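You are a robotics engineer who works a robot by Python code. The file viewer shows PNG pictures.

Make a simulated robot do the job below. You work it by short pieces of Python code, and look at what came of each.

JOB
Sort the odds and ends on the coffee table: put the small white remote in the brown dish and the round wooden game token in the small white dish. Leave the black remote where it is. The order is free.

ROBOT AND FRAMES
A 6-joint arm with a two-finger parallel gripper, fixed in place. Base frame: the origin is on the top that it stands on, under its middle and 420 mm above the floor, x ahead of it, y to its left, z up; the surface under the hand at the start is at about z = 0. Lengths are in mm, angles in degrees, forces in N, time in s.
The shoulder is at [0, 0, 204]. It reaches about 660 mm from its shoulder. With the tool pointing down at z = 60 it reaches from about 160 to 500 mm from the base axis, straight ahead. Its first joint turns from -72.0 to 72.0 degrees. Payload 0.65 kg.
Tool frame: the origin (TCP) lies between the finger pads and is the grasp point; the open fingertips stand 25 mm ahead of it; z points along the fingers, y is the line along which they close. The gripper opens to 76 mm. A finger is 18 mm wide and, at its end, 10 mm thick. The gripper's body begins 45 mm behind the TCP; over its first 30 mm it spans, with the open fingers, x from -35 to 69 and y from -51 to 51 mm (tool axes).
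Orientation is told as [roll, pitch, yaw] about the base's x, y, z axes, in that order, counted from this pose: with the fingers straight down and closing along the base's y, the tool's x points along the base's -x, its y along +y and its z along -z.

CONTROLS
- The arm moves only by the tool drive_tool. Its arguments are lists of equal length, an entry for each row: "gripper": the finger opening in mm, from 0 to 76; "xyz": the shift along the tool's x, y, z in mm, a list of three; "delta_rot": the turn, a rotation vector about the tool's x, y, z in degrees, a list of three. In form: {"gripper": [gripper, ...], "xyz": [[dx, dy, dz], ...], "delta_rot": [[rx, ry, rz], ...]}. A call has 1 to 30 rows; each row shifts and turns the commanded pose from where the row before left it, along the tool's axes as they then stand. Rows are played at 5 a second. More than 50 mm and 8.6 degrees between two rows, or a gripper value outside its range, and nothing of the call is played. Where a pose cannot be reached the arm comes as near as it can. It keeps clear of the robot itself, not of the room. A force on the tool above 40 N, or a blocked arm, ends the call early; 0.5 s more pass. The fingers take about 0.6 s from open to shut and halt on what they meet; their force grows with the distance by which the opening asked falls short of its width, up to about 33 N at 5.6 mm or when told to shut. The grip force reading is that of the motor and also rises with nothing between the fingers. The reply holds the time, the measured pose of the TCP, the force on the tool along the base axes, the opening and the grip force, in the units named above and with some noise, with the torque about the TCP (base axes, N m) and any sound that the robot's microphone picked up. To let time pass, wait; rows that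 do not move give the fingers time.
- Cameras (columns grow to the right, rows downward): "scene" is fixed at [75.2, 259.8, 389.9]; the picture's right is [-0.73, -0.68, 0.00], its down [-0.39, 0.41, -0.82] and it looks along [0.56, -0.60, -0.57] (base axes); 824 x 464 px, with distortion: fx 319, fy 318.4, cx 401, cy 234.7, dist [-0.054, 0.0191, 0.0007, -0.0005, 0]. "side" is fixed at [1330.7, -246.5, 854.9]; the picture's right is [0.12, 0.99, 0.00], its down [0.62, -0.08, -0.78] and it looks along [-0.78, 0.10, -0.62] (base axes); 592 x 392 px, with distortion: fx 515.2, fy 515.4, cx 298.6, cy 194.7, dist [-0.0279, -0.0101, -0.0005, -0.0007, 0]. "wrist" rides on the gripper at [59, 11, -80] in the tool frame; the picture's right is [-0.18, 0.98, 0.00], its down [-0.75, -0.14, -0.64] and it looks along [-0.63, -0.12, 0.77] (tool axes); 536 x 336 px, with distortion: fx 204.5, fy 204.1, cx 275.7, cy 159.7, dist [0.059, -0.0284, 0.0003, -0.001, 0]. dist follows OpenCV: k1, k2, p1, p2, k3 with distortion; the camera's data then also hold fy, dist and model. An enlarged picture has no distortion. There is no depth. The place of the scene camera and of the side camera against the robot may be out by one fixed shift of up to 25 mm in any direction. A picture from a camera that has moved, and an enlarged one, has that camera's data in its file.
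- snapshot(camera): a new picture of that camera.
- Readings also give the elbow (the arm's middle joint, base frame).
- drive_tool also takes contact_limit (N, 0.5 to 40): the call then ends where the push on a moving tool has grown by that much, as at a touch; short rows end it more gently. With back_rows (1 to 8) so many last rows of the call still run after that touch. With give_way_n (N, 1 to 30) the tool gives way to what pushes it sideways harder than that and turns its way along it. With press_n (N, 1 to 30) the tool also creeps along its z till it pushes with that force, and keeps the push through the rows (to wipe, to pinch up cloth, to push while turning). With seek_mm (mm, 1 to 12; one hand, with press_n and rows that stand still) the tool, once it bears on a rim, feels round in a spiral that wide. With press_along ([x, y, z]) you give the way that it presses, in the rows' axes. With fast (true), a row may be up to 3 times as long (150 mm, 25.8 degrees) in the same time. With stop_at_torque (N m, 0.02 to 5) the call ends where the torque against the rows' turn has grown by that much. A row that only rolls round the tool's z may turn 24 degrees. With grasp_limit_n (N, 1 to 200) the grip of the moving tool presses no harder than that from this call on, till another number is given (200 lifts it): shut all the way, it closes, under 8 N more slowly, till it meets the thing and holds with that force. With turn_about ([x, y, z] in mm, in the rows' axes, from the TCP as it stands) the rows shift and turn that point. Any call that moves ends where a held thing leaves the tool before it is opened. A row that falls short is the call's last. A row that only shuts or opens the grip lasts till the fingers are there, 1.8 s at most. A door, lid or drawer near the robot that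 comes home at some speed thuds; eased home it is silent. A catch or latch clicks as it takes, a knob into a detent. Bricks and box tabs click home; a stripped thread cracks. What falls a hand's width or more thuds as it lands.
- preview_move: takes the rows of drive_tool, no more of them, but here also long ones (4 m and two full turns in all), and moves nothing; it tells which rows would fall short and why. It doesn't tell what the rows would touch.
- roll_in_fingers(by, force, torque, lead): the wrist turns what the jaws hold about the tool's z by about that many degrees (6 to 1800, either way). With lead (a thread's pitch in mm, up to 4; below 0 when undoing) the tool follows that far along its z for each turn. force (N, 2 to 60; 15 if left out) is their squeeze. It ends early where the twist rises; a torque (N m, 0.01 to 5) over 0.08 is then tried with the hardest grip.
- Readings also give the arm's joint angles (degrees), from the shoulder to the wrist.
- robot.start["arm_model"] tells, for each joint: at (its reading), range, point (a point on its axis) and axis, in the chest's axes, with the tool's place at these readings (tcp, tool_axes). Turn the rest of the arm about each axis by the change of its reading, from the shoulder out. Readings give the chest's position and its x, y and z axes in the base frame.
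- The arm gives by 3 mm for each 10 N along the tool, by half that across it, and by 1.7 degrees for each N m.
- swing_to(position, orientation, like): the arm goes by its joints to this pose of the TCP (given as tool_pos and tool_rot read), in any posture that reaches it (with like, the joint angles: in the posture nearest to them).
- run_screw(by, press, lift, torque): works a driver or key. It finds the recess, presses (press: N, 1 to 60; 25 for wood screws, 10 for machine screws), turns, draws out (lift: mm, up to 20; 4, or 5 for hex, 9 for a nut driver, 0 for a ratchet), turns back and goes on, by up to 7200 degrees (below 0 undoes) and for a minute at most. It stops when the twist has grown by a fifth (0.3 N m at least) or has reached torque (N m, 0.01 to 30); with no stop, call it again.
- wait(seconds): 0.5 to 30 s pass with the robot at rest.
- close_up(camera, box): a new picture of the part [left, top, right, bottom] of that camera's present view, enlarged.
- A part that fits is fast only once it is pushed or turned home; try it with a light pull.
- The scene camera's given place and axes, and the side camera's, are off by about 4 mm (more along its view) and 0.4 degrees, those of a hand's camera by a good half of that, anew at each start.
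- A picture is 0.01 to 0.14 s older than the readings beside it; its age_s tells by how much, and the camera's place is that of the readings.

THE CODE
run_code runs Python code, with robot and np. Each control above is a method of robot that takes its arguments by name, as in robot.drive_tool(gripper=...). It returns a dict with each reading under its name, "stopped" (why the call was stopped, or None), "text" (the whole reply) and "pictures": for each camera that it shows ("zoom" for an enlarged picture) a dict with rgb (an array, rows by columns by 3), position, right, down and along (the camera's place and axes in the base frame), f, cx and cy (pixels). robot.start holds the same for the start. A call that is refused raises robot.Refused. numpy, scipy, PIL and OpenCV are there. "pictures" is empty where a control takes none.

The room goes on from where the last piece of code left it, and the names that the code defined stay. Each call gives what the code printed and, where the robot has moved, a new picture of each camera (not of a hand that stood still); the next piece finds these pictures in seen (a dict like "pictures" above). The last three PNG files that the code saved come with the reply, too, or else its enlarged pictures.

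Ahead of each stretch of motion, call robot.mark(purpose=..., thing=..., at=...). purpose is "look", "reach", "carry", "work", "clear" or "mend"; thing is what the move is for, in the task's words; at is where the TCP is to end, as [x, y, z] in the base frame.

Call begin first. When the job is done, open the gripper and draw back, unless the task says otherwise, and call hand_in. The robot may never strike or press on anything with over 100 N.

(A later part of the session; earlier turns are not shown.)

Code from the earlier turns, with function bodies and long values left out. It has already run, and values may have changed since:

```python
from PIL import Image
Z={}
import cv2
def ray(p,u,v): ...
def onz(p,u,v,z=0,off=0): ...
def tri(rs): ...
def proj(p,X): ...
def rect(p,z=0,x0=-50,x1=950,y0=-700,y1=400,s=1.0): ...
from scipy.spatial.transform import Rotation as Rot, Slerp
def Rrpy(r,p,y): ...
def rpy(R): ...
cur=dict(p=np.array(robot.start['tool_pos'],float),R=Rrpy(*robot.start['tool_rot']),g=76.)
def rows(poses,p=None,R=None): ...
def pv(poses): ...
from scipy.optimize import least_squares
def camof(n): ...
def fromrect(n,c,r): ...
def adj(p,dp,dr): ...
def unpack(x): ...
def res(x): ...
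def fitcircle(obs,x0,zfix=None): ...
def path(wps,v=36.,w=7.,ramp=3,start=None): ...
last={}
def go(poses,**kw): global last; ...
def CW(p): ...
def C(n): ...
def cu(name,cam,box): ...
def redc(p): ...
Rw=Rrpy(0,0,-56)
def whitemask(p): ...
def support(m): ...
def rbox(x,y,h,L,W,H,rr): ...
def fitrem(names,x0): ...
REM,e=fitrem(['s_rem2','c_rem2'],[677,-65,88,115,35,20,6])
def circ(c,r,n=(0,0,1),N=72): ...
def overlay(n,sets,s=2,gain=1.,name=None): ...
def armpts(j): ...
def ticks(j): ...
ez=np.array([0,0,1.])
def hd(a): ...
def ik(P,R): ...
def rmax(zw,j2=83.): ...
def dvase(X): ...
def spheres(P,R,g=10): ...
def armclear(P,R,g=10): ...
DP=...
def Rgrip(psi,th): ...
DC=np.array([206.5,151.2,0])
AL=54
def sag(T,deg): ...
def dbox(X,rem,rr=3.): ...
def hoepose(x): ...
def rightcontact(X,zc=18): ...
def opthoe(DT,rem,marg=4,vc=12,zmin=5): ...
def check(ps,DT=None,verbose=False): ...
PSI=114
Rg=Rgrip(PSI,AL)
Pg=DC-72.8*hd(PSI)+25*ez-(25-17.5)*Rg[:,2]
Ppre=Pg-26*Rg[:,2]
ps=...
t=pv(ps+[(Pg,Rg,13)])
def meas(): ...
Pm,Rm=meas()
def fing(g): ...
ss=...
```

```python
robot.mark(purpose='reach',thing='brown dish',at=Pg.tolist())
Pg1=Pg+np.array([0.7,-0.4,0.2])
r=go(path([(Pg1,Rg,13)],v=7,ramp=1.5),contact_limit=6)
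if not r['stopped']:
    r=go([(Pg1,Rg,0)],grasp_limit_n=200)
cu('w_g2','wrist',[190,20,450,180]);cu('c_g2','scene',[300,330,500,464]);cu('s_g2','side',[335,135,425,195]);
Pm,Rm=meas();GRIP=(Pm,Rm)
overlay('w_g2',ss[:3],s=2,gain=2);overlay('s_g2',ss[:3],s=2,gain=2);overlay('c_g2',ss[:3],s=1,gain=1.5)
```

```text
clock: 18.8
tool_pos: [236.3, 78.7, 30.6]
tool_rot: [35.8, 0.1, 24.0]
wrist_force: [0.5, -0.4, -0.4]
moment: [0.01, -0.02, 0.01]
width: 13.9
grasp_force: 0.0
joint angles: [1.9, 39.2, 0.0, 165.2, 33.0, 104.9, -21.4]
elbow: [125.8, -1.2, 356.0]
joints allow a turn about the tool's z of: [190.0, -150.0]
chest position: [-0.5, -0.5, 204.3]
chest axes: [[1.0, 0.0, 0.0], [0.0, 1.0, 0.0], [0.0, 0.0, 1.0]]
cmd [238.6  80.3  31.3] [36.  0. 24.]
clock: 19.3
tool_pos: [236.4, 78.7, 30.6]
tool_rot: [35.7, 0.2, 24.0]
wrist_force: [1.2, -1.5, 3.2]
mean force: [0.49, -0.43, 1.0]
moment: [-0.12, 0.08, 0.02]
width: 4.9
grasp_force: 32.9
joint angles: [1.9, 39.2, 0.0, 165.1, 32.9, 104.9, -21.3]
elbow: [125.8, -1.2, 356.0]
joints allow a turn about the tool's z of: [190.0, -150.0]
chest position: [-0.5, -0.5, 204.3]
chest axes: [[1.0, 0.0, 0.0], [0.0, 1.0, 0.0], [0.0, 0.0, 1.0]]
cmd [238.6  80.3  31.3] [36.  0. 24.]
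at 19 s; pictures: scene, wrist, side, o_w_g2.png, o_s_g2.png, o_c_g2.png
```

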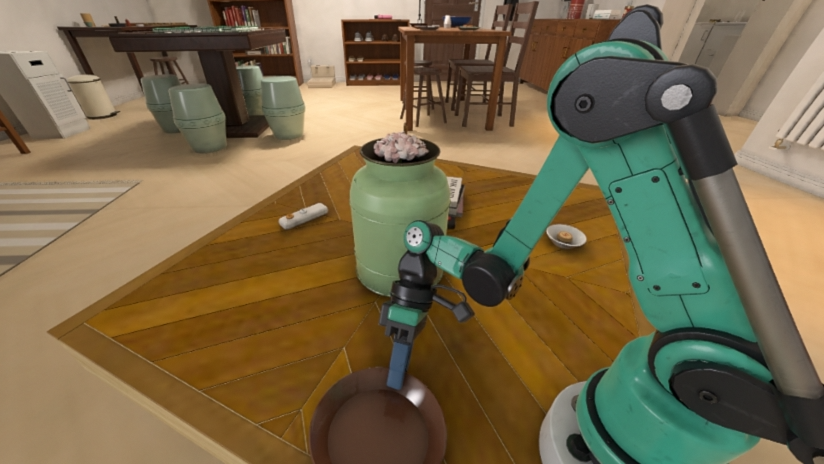

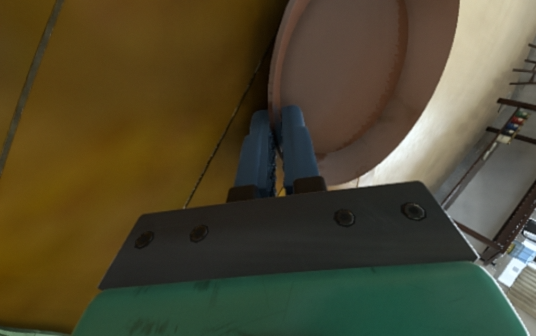

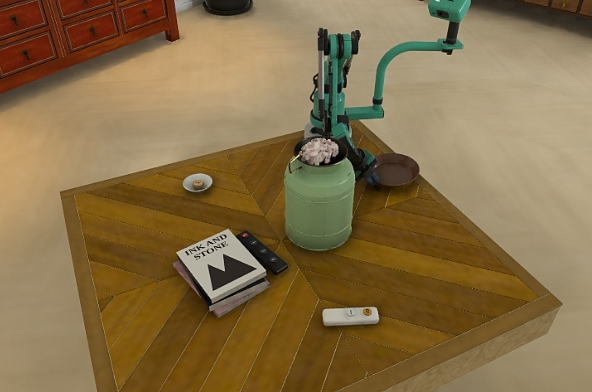

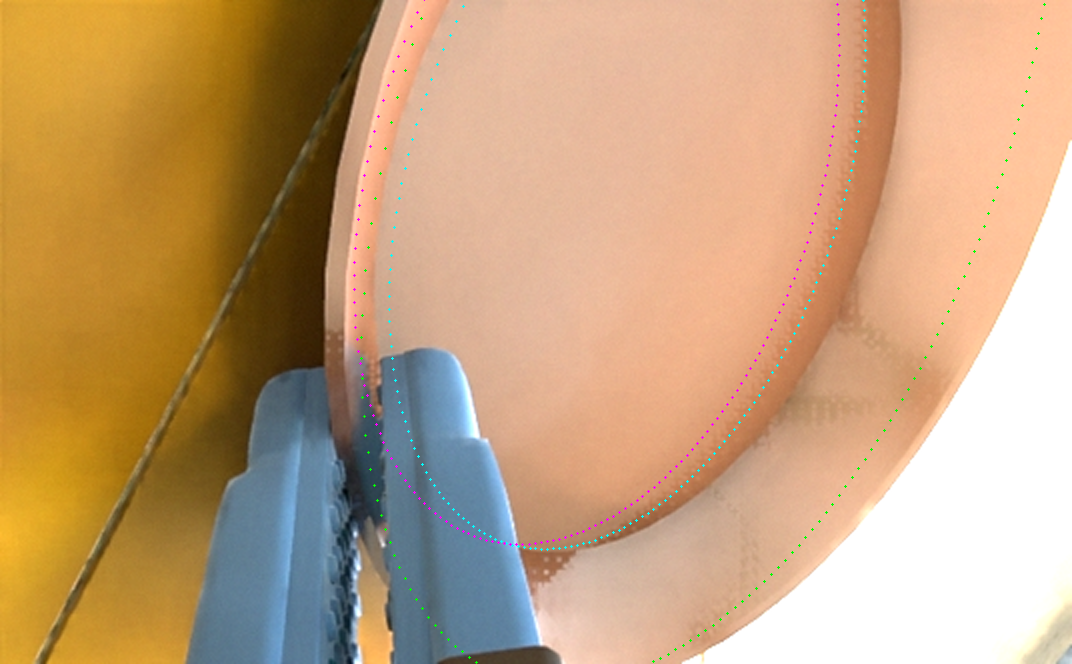

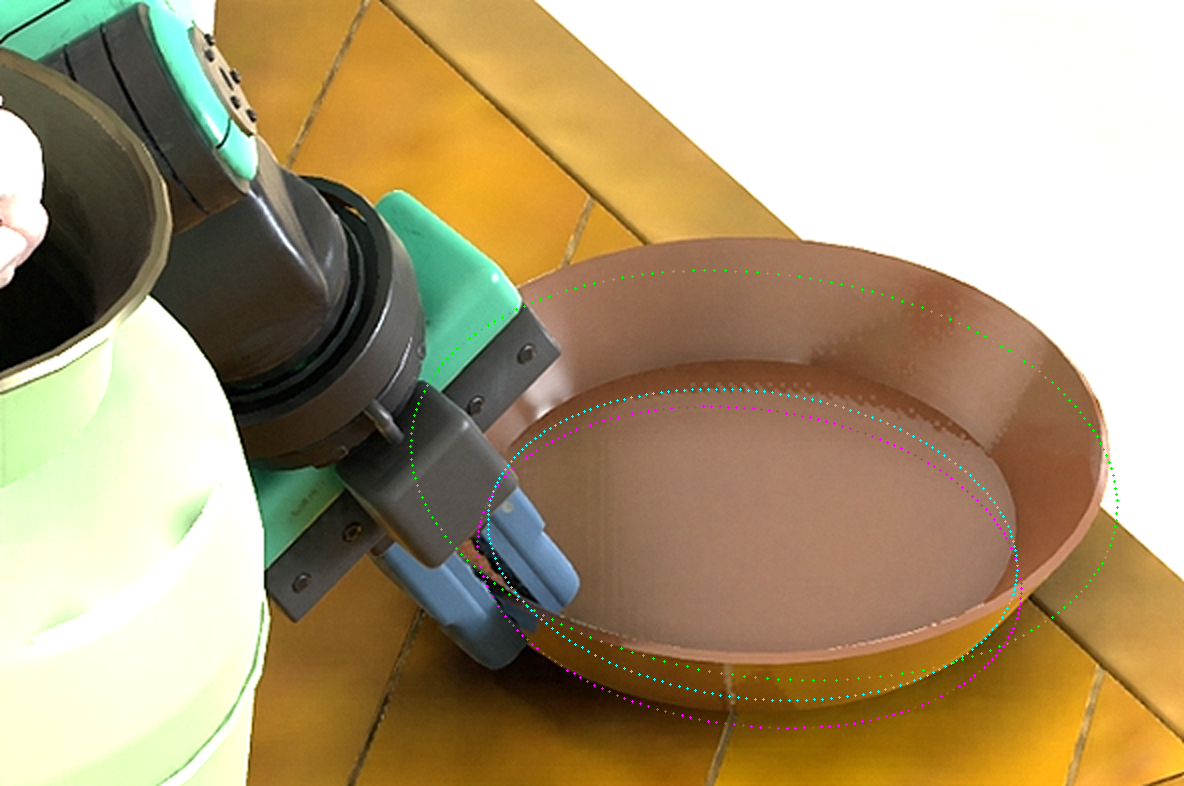

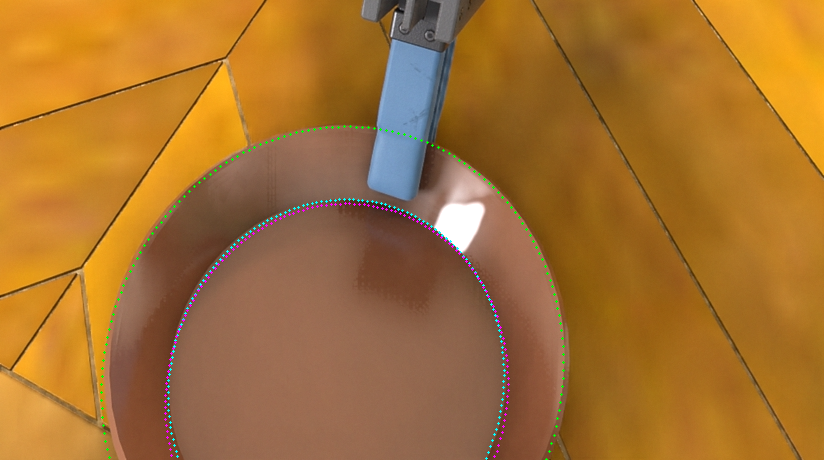

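```python
def fitdish(obs,c0,n0):
    # obs: list of (picture, ring (r,z), pixels); c is the foot's centre, n the dish's axis
    n0=np.array(n0,float);a=np.cross(n0,[1,.1,0]);a/=np.linalg.norm(a);b=np.cross(n0,a)
    def cn(x):
        n=n0+x[3]*a/60+x[4]*b/60;return x[:3],n/np.linalg.norm(n)
    def f(x):
        c,n=cn(x);r=[]
        for nm,(rr,z),pts in obs:
            q=C(nm);uv=proj(q,circ(c+z*n,rr,n,N=360));sc=np.linalg.norm(c-q['position'])/q['f']
            for p in pts:
                i=np.linalg.norm(uv-p,axis=1).argmin();t=uv[(i+1)%360]-uv[i-1];t/=np.linalg.norm(t);d=p-uv[i]
                r.append((t[0]*d[1]-t[1]*d[0])*sc)
        return np.array(r)
    s=least_squares(f,np.r_[c0,0,0],diff_step=None);return (*cn(s.x),np.abs(s.fun).max())
RIM=(74.5,25.3);FLO=(56.3,6)
h=lambda l,s=2:np.array(l,float)/s
c,n,e=fitdish([('w_g2',RIM,h([(380,0),(340,160),(325,300),(1070,140),(1000,305),(900,475),(760,612)])),('w_g2',FLO,h([(902,50),(872,240),(780,415),(640,532)])),
 ('s_g2',RIM,h([(530,283),(740,237),(950,278),(1108,445),(1000,612),(760,663),(600,638)])),('s_g2',FLO,h([(740,360),(900,392),(1015,520),(580,400)])),
 ('c_g2',RIM,h([(345,126),(200,180),(105,380),(569,360),(510,205)],1)),('c_g2',FLO,h([(340,200),(167,390),(507,375)],1))],DC,ez)
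def inhand(c,n,P,R): return R.T@(c-P),R.T@n
def dishpts(ct,nt):
    v=np.cross(ez,nt);M=Rot.from_rotvec(v/np.linalg.norm(v)*np.arccos(nt[2])).as_matrix();return DP@M.T+ct
ct,nt=inhand(c,n,Pm,Rm);print(c,n*100,e,ct,nt*100,np.degrees(np.arccos(-nt[2])))
DT1=dishpts(ct,nt);CT1,NT1=ct,nt
for sg in(0,2,4):
    DT=sag(DT1,sg);print(sg,np.linalg.norm(DT-[0,0,-166],axis=1).max());P,R=opthoe(DT,REM,marg=0)
```

```text
[204.8 150.9   3.8] [ 0.7 -9.2 99.6] 2.011210234085491 [-0.6 48.4 67.7] [  3.4  51.1 -85.9] 30.78275921624569
0 281.09198856072595
code21:15: RuntimeWarning: invalid value encountered in sqrt
  return 100+200*np.sin(np.radians(j2))+200*np.sqrt(1-c*c)
False [ 10.2 -33.5 -23.7 -39.1 -26.5] [nan nan nan] [-132.3   20.2   48.8] (array([nan, nan,  0., nan, nan, nan, nan]), np.float64(nan)) contacts [[nan nan nan]
 [nan nan nan]] low [nan nan nan] [nan nan nan nan nan nan]
2 278.83118168433646
True [  7.4 150.2 -11.8   3.9 -11.5] [640.7  28.3 138.9] [-86.   11.5  79. ] (array([ -7.4,  83. ,   0. , 113. , -78.3,  19.6, -22.6]), np.float64(386.3561853527614)) contacts [[698.5 -30.5  18. ]
 [703.1  42.9  18. ]] low [707.2   8.    7. ] [ 2. -0.  1.  0.  0.  0.]
4 276.48943222557074
False [  7.4 150.2  -9.    3.3  -6.7] [642.2  36.1 140.6] [-86.7   6.7  81.4] (array([ -7.4,  83. ,   0. , 113. , -78.4,  16.8, -17.8]), np.float64(386.35640242815884)) contacts [[699.4 -15.3  18. ]
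 [704.   57.7  18. ]] low [707.7  19.5   7. ] [ 2.  -0.   0.9 -0.  -0.  -0. ]
at 19 s; pictures: none, as the robot has not moved
```

```python
cu('s_link','side',[285,75,375,135]);cu('c_link','scene',[455,215,565,315])
E,Fp,W,er,et=armpts(last['joint angles']);print(E,Fp,W)
t=np.arange(-70,41,10)[:,None]
def overlay(n,sets,s=2,gain=1.,name=None,rad=1):
    im=cv2.resize(np.clip(Z[n]['rgb']*float(gain),0,255).astype(np.uint8),None,fx=s,fy=s,interpolation=cv2.INTER_CUBIC)
    for X,col in sets:
        for u,v in proj(C(n),X):
            if abs(u)<5000 and abs(v)<5000: cv2.circle(im,(int((u+.5)*s),int((v+.5)*s)),rad,col,-1)
    Image.fromarray(im).save((name or 'o_'+n)+'.png')
tk=[(Fp+t*et,(255,0,0)),(Fp+50*ez+t*et,(0,0,255)),(W+t*et,(255,0,255)),(np.array([Fp,Fp+50*ez,W]),(255,255,0))]
overlay('s_link',tk,s=2,gain=2,rad=3);overlay('c_link',tk,s=2,gain=2,rad=3)
cu('s_v2','side',[260,125,400,260])
overlay('s_v2',[(circ([393,-87,z],r_,N=120),(255,0,0)) for r_,z in [(81,0),(81,148),(81,165),(74,183),(62,196),(62,234)]],s=3)
```

```text
[126.3  -4.2 359. ] [177.7  -5.9 165.7] [277.7  -9.2 165.7]
at 19 s; pictures: o_c_link.png, s_v2.png, o_s_v2.png
```

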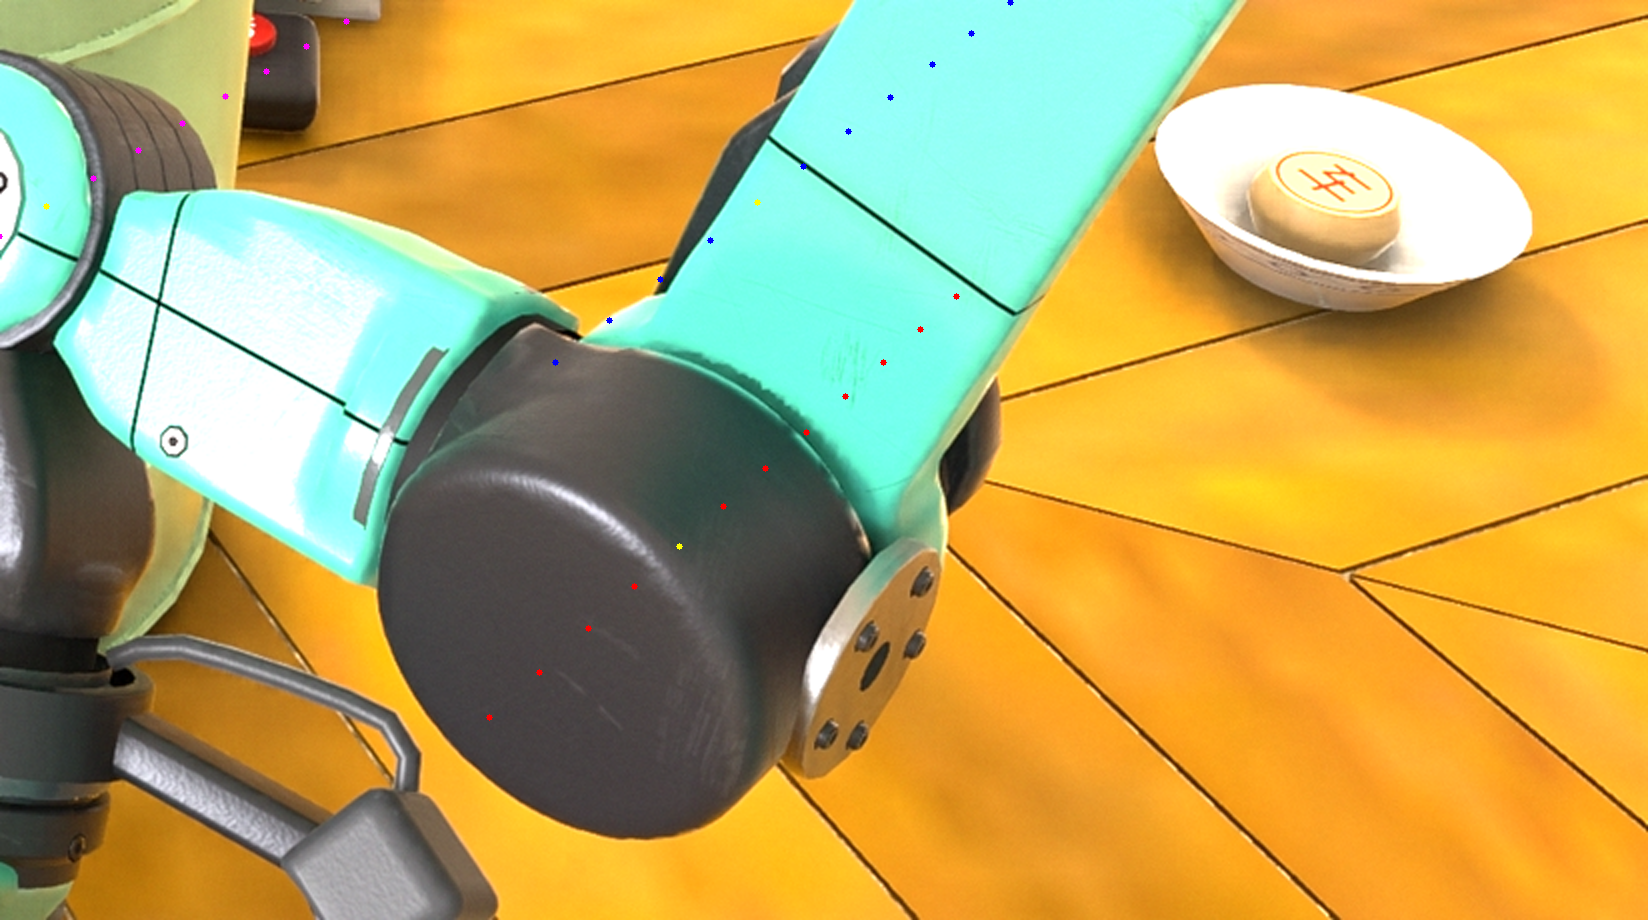

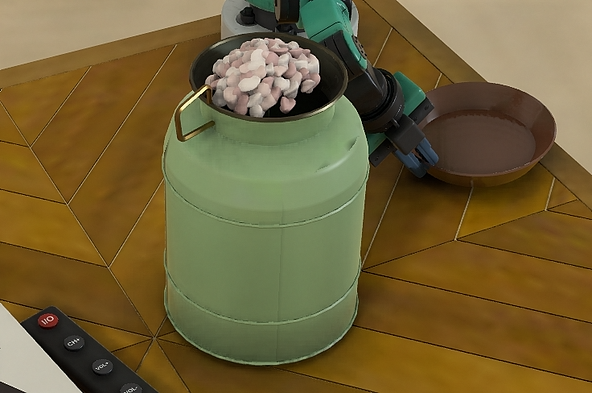

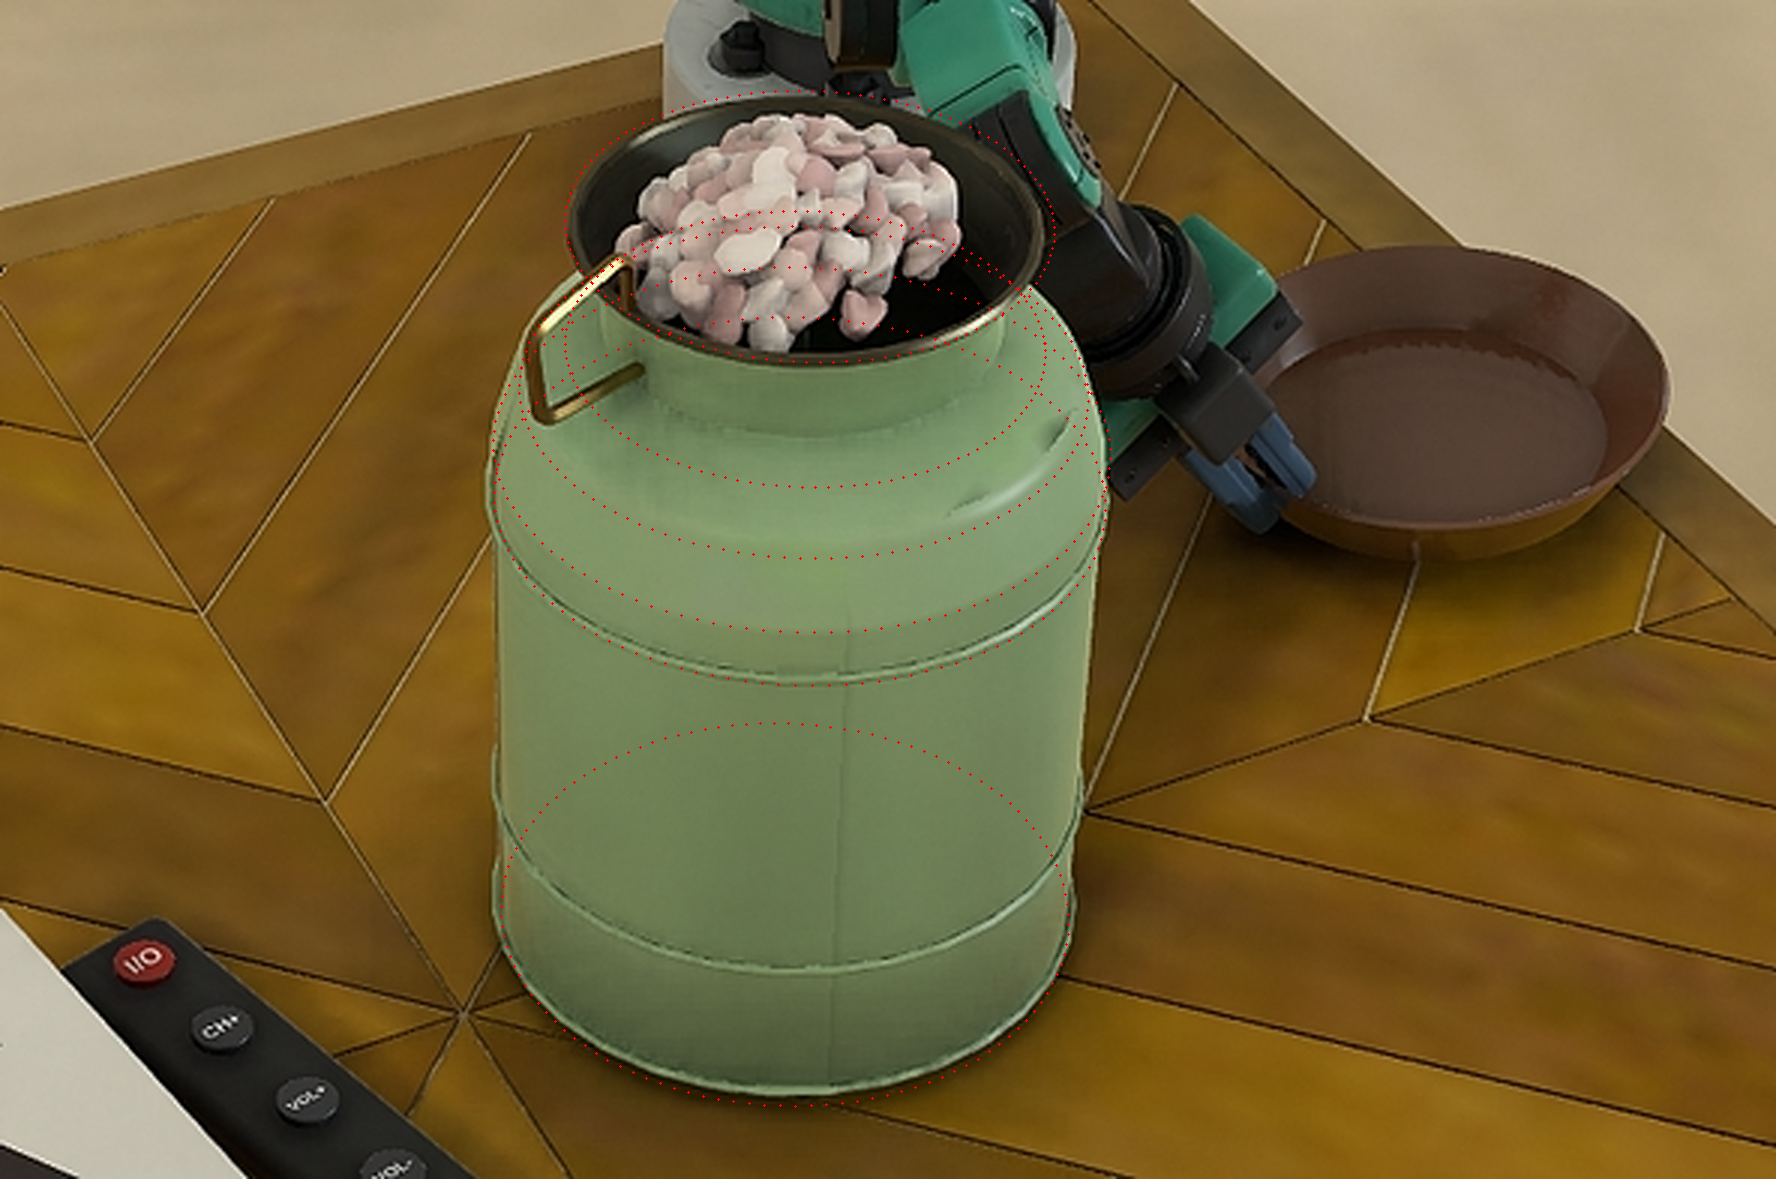

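View /workdir/runs/start0/o_s_link.png

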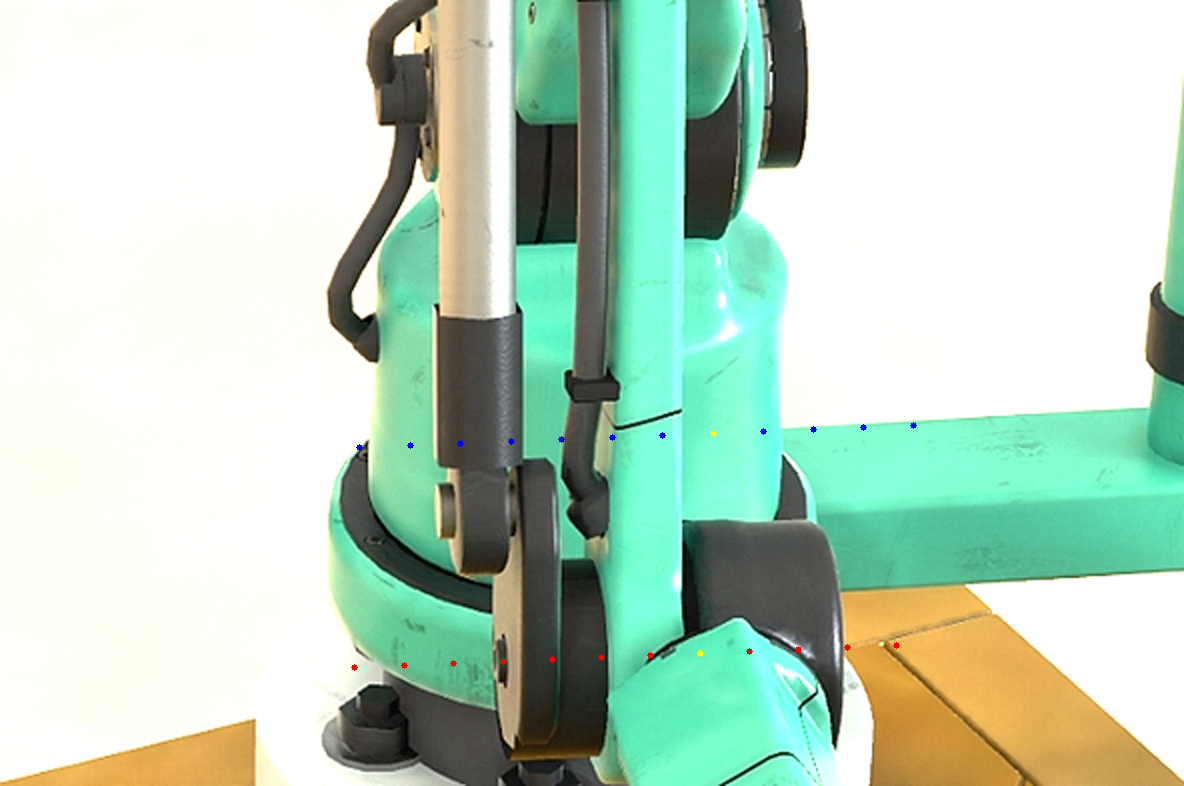

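```python
def onplane(q,u,v,p0,n):
    o,d=ray(q,u,v);return o+d*((p0-o)@n)/(d@n)
E2,F2,W2,er2,et2=armpts([63.9,56.3,0,122.7]);X=onplane(C('s_arm'),612/3,470/3,F2-46*et2,et2)-F2;print('pin',X@er2,X[2])
X=onplane(C('s_link'),441/2,510/2,Fp-55*et,et)-Fp;print('pin',X@er,X[2])
PIN=(onplane(C('s_arm'),612/3,470/3,F2-46*et2,et2)-F2);PIN=(PIN@er2,PIN[2])
VP=np.array([(80.5,0),(80.5,150),(79,168),(75,183),(62,234),(50,262),(0,265)],float)
VP=np.concatenate([np.linspace(VP[i],VP[i+1],40) for i in range(len(VP)-1)])
def spheres(P,R,g=10):
    j,_=ik(P,R);E,Fp,W,er,et=armpts(j);S=[];pin=PIN[0]*er+PIN[1]*ez
    for t in np.linspace(0,1,12):
        X=E+(Fp-E)*t;S+=[(X-13*et,20),(X-46.5*et+pin,9),(Fp+(W-Fp)*t,30)]
    for a in np.radians(np.arange(0,360,45)):
        u=np.cos(a)*er+np.sin(a)*ez;S+=[(Fp-37*et+20*u,3),(Fp-50*et+pin+9*u,3)]
    S+=[(W,35)]
    for q,rr in [((0,0,-125),30),((0,0,-95),32),((62,11,-85),20),((-25,0,-62),20)]+[((0,y,-62),24) for y in(-32,0,32)]+[((0,s*(g/2+5),z),10) for s in(-1,1) for z in(-30,-10,15)]:
        S.append((P+R@np.array(q,float),rr))
    return np.array([s[0] for s in S]),np.array([s[1] for s in S])
def rmax(zw,j2=83.):
    c=np.clip((zw-204-200*np.cos(np.radians(j2)))/200,-1,1)
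    if zw>190: return 100+np.sqrt(max(394.5**2-(zw-204)**2,0))
    return 100+200*np.sin(np.radians(j2))+200*np.sqrt(1-c*c)
for sg in(0,2,4):
    DT=sag(DT1,sg);P,R=opthoe(DT,REM,marg=0,vc=7)
ps1=path([([245,92,65],Rgrip(115,60),0),([330,125,150],Rgrip(128,100),0),([450,125,185],Rgrip(146,140),0)],v=25,w=6)
check(ps1,DT1,True);print(pv(ps1))
```

```text
pin 6.722311720132578 38.840583704641176
pin 12.58752889129325 42.272013056757345
False [  7.1 152.7 -14.    5.1 -14.8] [640.3  20.1 137.9] [-84.7  14.8  77.4] (array([ -7.1,  83. ,   0. , 112.2, -76.1,  21.7, -27.8]), np.float64(387.05014146144794)) contacts [[697.7 -43.5  18. ]
 [702.3  30.   18. ]] low [706.5  -4.6   7. ] [ 2. -0.  1. -0. -0. -0.]
False [  7.3 149.3 -12.    3.7 -11.9] [640.3  26.7 138.6] [-86.2  11.9  78.8] (array([ -7.3,  83. ,   0. , 113.3, -78.9,  19.6, -22.3]), np.float64(386.1014302894533)) contacts [[698.3 -32.7  18. ]
 [703.   40.7  18. ]] low [707.1   5.2   7. ] [ 2.  -0.   1.1  0.  -0.  -0. ]
False [  7.2 150.1  -9.3   3.3  -7.2] [642.2  34.2 140.5] [-86.7   7.2  81.1] (array([ -7.2,  83. ,   0. , 113.1, -78.5,  16.8, -18.2]), np.float64(386.32407720463226)) contacts [[699.2 -18.   18. ]
 [703.9  55.1  18. ]] low [707.5  16.2   7. ] [ 2.   0.   0.9 -0.  -0.  -0. ]
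19 rows: xyz j1 j2 j4 j5 j6 j7 armvase dishvase dishz dishrem
[[239.2  81.8  35.8   1.2  37.3 163.4  32.6 104.3 -21.1  26.7 147.4   3.5 407.3]
 [241.   86.   48.   -0.6  32.2 158.9  31.  102.8 -20.2  34.1 149.4  14.7 407.7]
 [245.8  92.9  67.3  -3.9  24.4 150.5  27.7 100.2 -18.7  49.4 151.8  29.7 407.2]
 [255.1 100.5  86.2  -8.1  18.2 141.2  22.6  97.3 -16.9  68.1 152.6  36.3 404.1]
 [265.9 107.1 101.3 -12.   15.1 133.7  17.4  94.9 -15.3  78.1 151.3  39.1 399.4]
 [277.7 112.9 113.9 -15.4  14.  127.6  12.2  93.1 -14.1  82.6 149.2  40.1 393.7]
 [290.1 117.7 124.8 -18.5  14.2 122.8   6.8  91.6 -13.1  87.9 146.8  40.  387.3]
 [302.8 121.4 134.2 -21.1  15.2 119.    1.4  90.4 -12.5  94.3 142.8  39.4 377.4]
 [315.7 123.9 142.3 -23.3  16.6 116.   -3.9  89.2 -12.3 101.1 138.1  38.4 366.3]
 [328.6 125.  149.3 -25.2  18.  113.9  -9.2  88.  -12.5 106.8 129.7  37.2 354.6]
 [341.9 125.  155.7 -26.6  19.4 112.5 -14.4  86.5 -12.9 111.7 120.8  36.4 342.3]
 [356.1 125.  161.9 -27.8  21.  111.4 -19.5  84.7 -13.5 116.5 111.3  36.6 329.7]
 [371.3 125.  167.9 -28.7  22.7 110.7 -24.5  82.6 -14.2 114.4 102.   37.7 316.8]
 [387.3 125.  173.3 -29.3  24.6 110.5 -29.4  80.2 -15.  114.1  93.1  36.7 303.9]
 [404.  125.  178.  -29.7  26.8 110.7 -34.3  77.6 -15.8 115.5  85.4  36.  290.8]
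 [421.3 125.  181.6 -29.8  29.3 111.3 -39.1  74.8 -16.6 118.5  79.7  35.5 276.7]
 [436.7 125.  183.9 -29.8  31.8 112.1 -43.3  72.3 -17.2 120.9  74.5  35.2 259.3]
 [446.4 125.  184.8 -29.7  33.5 112.7 -45.9  70.7 -17.5 118.3  71.6  35.  245.4]
 [450.  125.  185.  -29.6  34.1 112.9 -46.9  70.1 -17.7 117.3  70.8  34.9 239.9]]
every row is in reach
at 19 s; pictures: scene, wrist, side
```

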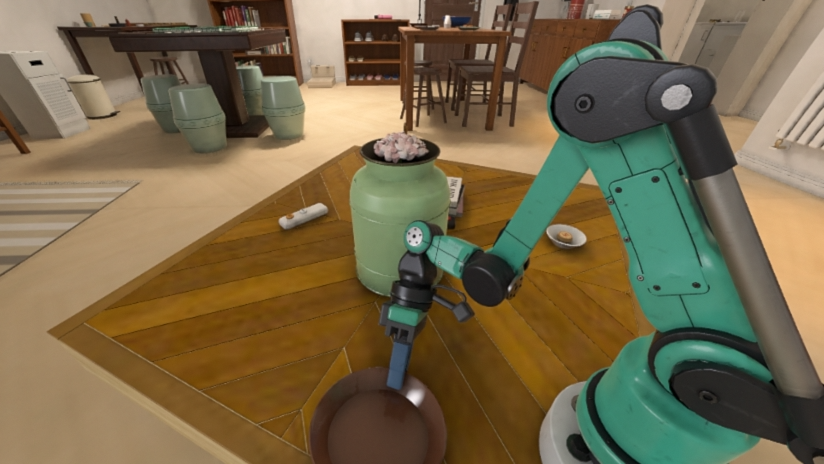

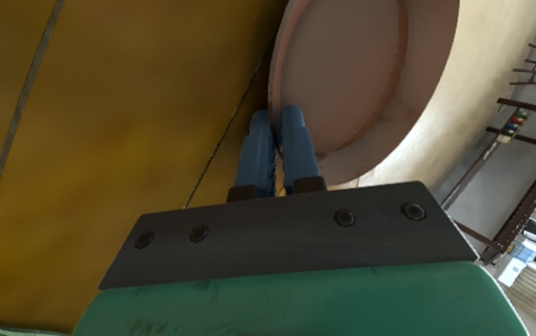

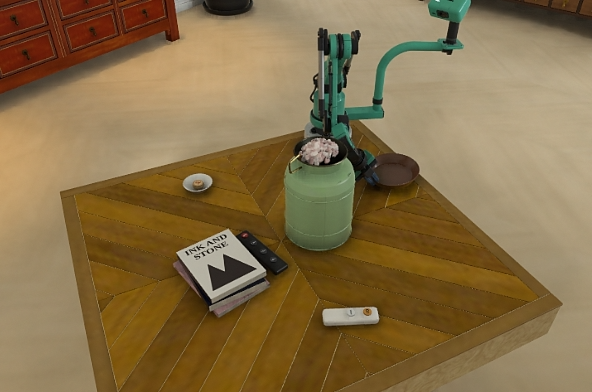

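```python
PIN=(8.,40.)
Z['w_ref']=seen['wrist']
ps1=path([([245,92,62],Rgrip(115,60),0),([330,122,140],Rgrip(128,98),0)],v=25,w=6)
check(ps1,DT1)
robot.mark(purpose='carry',thing='brown dish, as a hook for the small white remote',at=[640,28,175])
r=go(ps1)
cu('w_g3','wrist',[190,20,450,180]);cu('c_g3','scene',[240,200,460,380]);cu('s_g3','side',[335,130,455,210]);
Pm,Rm=meas()
def rings(ct,nt,P,R):
    c=P+R@ct;n=R@nt;return [(circ(c+25.3*n,74.5,n,N=160),(0,255,0)),(circ(c+6*n,56.3,n,N=160),(0,255,255))]
for nm,s in(('w_g3',2),('c_g3',1),('s_g3',2)): overlay(nm,rings(CT1,NT1,Pm,Rm),s=s,gain=1.5)
```

```text
11 rows: xyz j1 j2 j4 j5 j6 j7 armvase dishvase dishz dishrem
[[239.3  82.   35.8 -23.9  13.2 116.2  -7.8  88.1 -21.1  26.8 127.3   3.4 351. ]
 [330.  122.  140.    1.1  37.3 163.4  32.5 104.2 -13.8  99.7 152.5  37.7 407.6]]
clock: 21.9
tool_pos: [327.6, 121.2, 138.9]
tool_rot: [-8.1, -0.1, 38.0]
wrist_force: [0.6, -0.1, -3.4]
moment: [-0.09, -0.07, -0.01]
width: 4.8
grasp_force: 32.3
joint angles: [-24.0, 19.0, 0.0, 116.6, -7.8, 87.9, -13.8]
elbow: [60.0, 24.8, 392.0]
joints allow a turn about the tool's z of: [180.0, -150.0]
chest position: [-0.5, -0.5, 204.3]
chest axes: [[1.0, 0.0, 0.0], [0.0, 1.0, 0.0], [0.0, 0.0, 1.0]]
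cmd [330. 122. 140.] [-8.  0. 38.]
at 22 s; pictures: scene, wrist, side, o_w_g3.png, o_c_g3.png, o_s_g3.png
```

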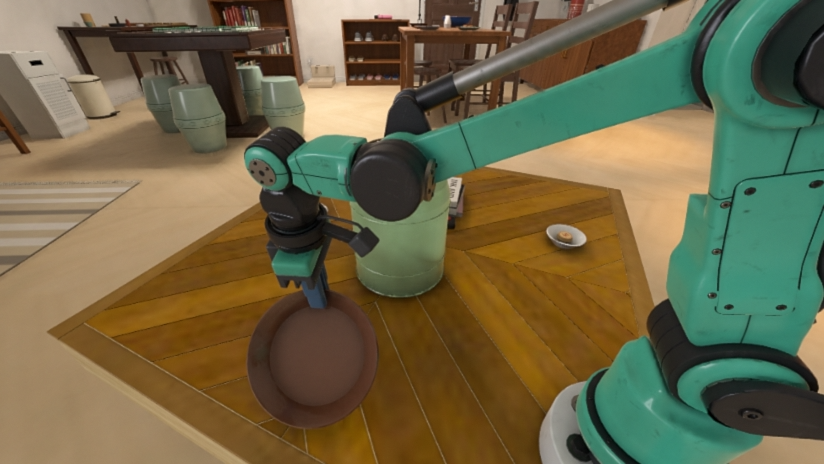

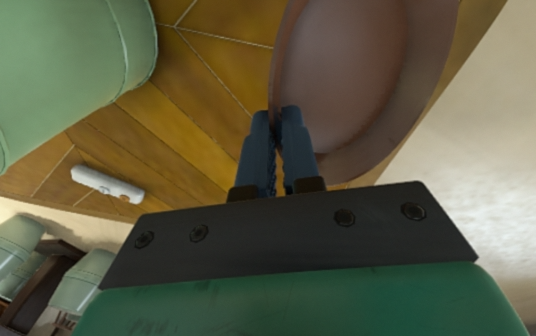

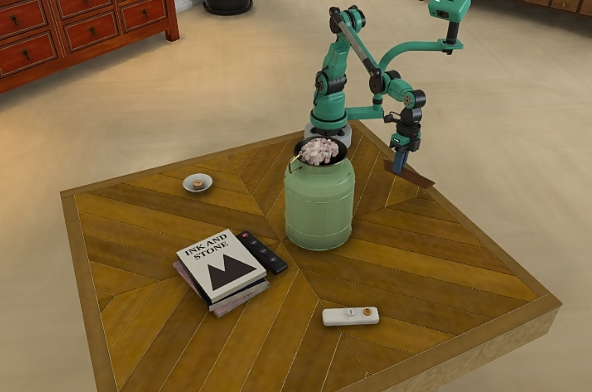

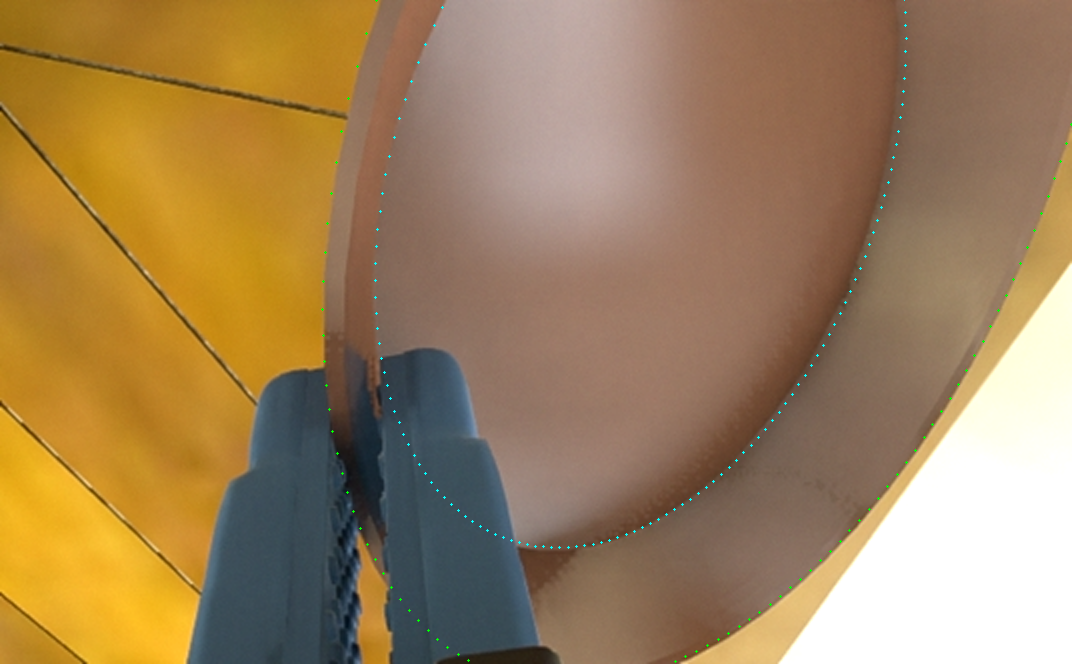

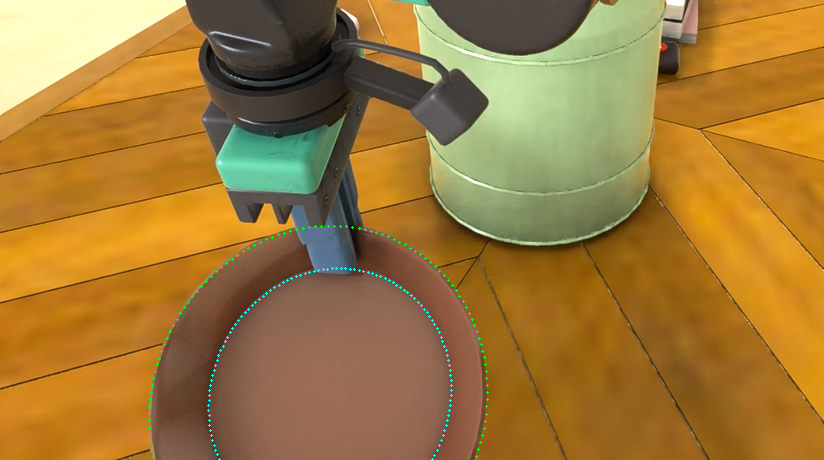

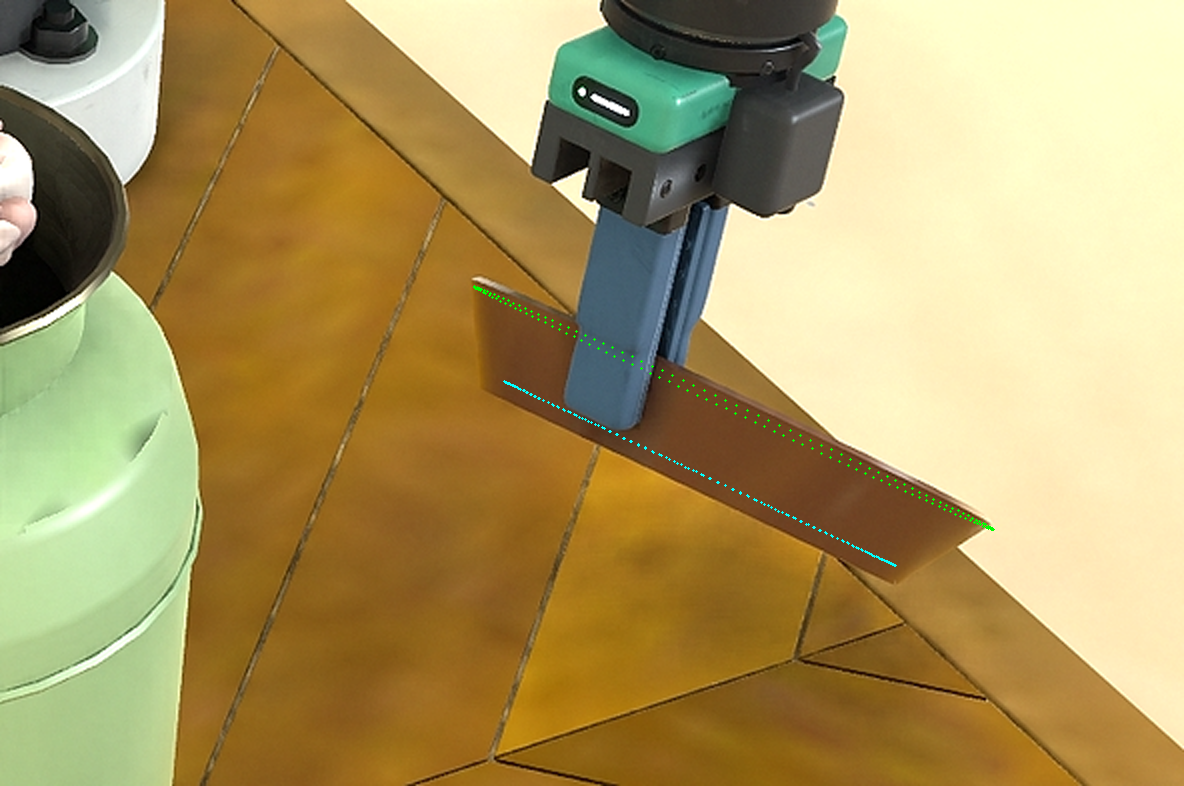

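```python
cur['p']=cur['p']+[-1.5,-.5,-.5]
Ph,Rh=hoepose([9,185,-14,5,-14]);Ph=Ph-4*hd(9)
ps=path([([450,125,185],Rgrip(146,138),0),([580,82,188],Rgrip(160,166)@Rot.from_euler('z',-8,degrees=True).as_matrix(),0),(Ph,Rh,0)],v=27,w=6.5)
check(ps,DT1,True);t=pv(ps);print(t)
X=[DT1@R.T+P for P,R,g in ps]
if t.startswith('every') and min(armclear(*p) for p in ps)>20 and min(dbox(x,REM).min() for x in X)>14 and min(x[:,2].min() for x in X)>22:
    r=go(ps)
    cu('w_g4','wrist',[190,0,480,180]);cu('c_g4','scene',[200,90,400,260]);cu('s_g4','side',[300,200,480,340]);
    Pm,Rm=meas()
    for nm,s in(('w_g4',2),('c_g4',2),('s_g4',2)): overlay(nm,rings(CT1,NT1,Pm,Rm),s=s,gain=1.5)
```

```text
18 rows: xyz j1 j2 j4 j5 j6 j7 armvase dishvase dishz dishrem
[[331.4 121.8 141.5 -24.3  19.1 116.   -8.9  87.6 -14.  100.9 125.7  29.8 349.5]
 [339.3 122.5 146.9 -25.3  19.5 114.6 -11.8  86.3 -14.2 104.7 121.1  30.8 342.7]
 [353.2 123.5 155.4 -26.5  20.7 112.8 -16.7  84.4 -14.6 110.7 112.8  32.9 331.2]
 [370.4 124.2 164.3 -27.7  22.5 111.2 -22.3  82.2 -15.1 114.  103.2  35.9 317.3]
 [388.8 124.7 172.1 -28.6  24.8 110.2 -27.9  79.8 -15.8 114.   93.7  37.  303.1]
 [407.9 124.9 178.2 -29.1  27.5 109.9 -33.5  77.2 -16.6 116.   85.4  36.9 288.6]
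 [427.6 125.  182.6 -29.3  30.5 110.3 -38.9  74.2 -17.6 119.9  79.1  36.5 273.1]
 [447.4 125.  184.9 -29.2  33.7 111.4 -44.1  70.9 -18.6 117.6  72.5  35.7 248.5]
 [468.2 123.4 185.8 -28.5  37.1 112.9 -49.   66.8 -19.8 110.2  69.2  35.1 216.6]
 [491.1 118.1 186.6 -27.   40.7 114.3 -53.7  61.8 -21.2 100.   69.7  35.8 181.4]
 [515.7 109.9 187.2 -24.8  44.7 115.4 -58.   56.  -22.7  88.8  77.8  37.8 144.9]
 [540.8  99.9 187.7 -22.2  49.2 116.  -62.   49.8 -24.   79.1  93.4  40.8 110.6]
 [565.4  88.9 188.  -19.4  54.1 115.5 -65.7  43.5 -25.   73.  113.1  44.3  82.4]
 [589.6  77.  187.5 -16.6  59.7 114.  -69.2  37.5 -25.6  71.3 135.4  47.5  55.5]
 [612.   62.6 182.7 -13.7  66.3 112.  -72.2  32.  -26.1  62.  155.7  46.1  34.2]
 [629.8  48.9 176.3 -11.1  73.  109.3 -74.7  27.4 -26.2  43.6 172.1  42.7  26.2]
 [640.3  40.  172.1  -9.6  77.9 106.8 -76.6  24.6 -25.9  32.4 181.9  40.3  22.9]
 [644.2  36.6 170.5  -9.   80.1 105.5 -77.4  23.5 -25.6  27.8 185.6  39.5  23.8]]
every row is in reach
clock: 26.1
tool_pos: [642.6, 37.5, 169.4]
tool_rot: [-84.5, 13.9, 77.3]
wrist_force: [0.4, 0.2, -1.9]
moment: [0.04, 0.13, 0.03]
width: 4.8
grasp_force: 32.6
joint angles: [-9.1, 80.0, 0.0, 105.5, -76.5, 23.8, -26.3]
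elbow: [190.1, 31.3, 236.7]
joints allow a turn about the tool's z of: [190.0, -140.0]
chest position: [-0.5, -0.5, 204.3]
chest axes: [[1.0, 0.0, 0.0], [0.0, 1.0, 0.0], [0.0, 0.0, 1.0]]
cmd [644.2  36.6 170.5] [-84.8  13.9  77.2]
at 26 s; pictures: scene, wrist, side, o_w_g4.png, o_c_g4.png, o_s_g4.png
```

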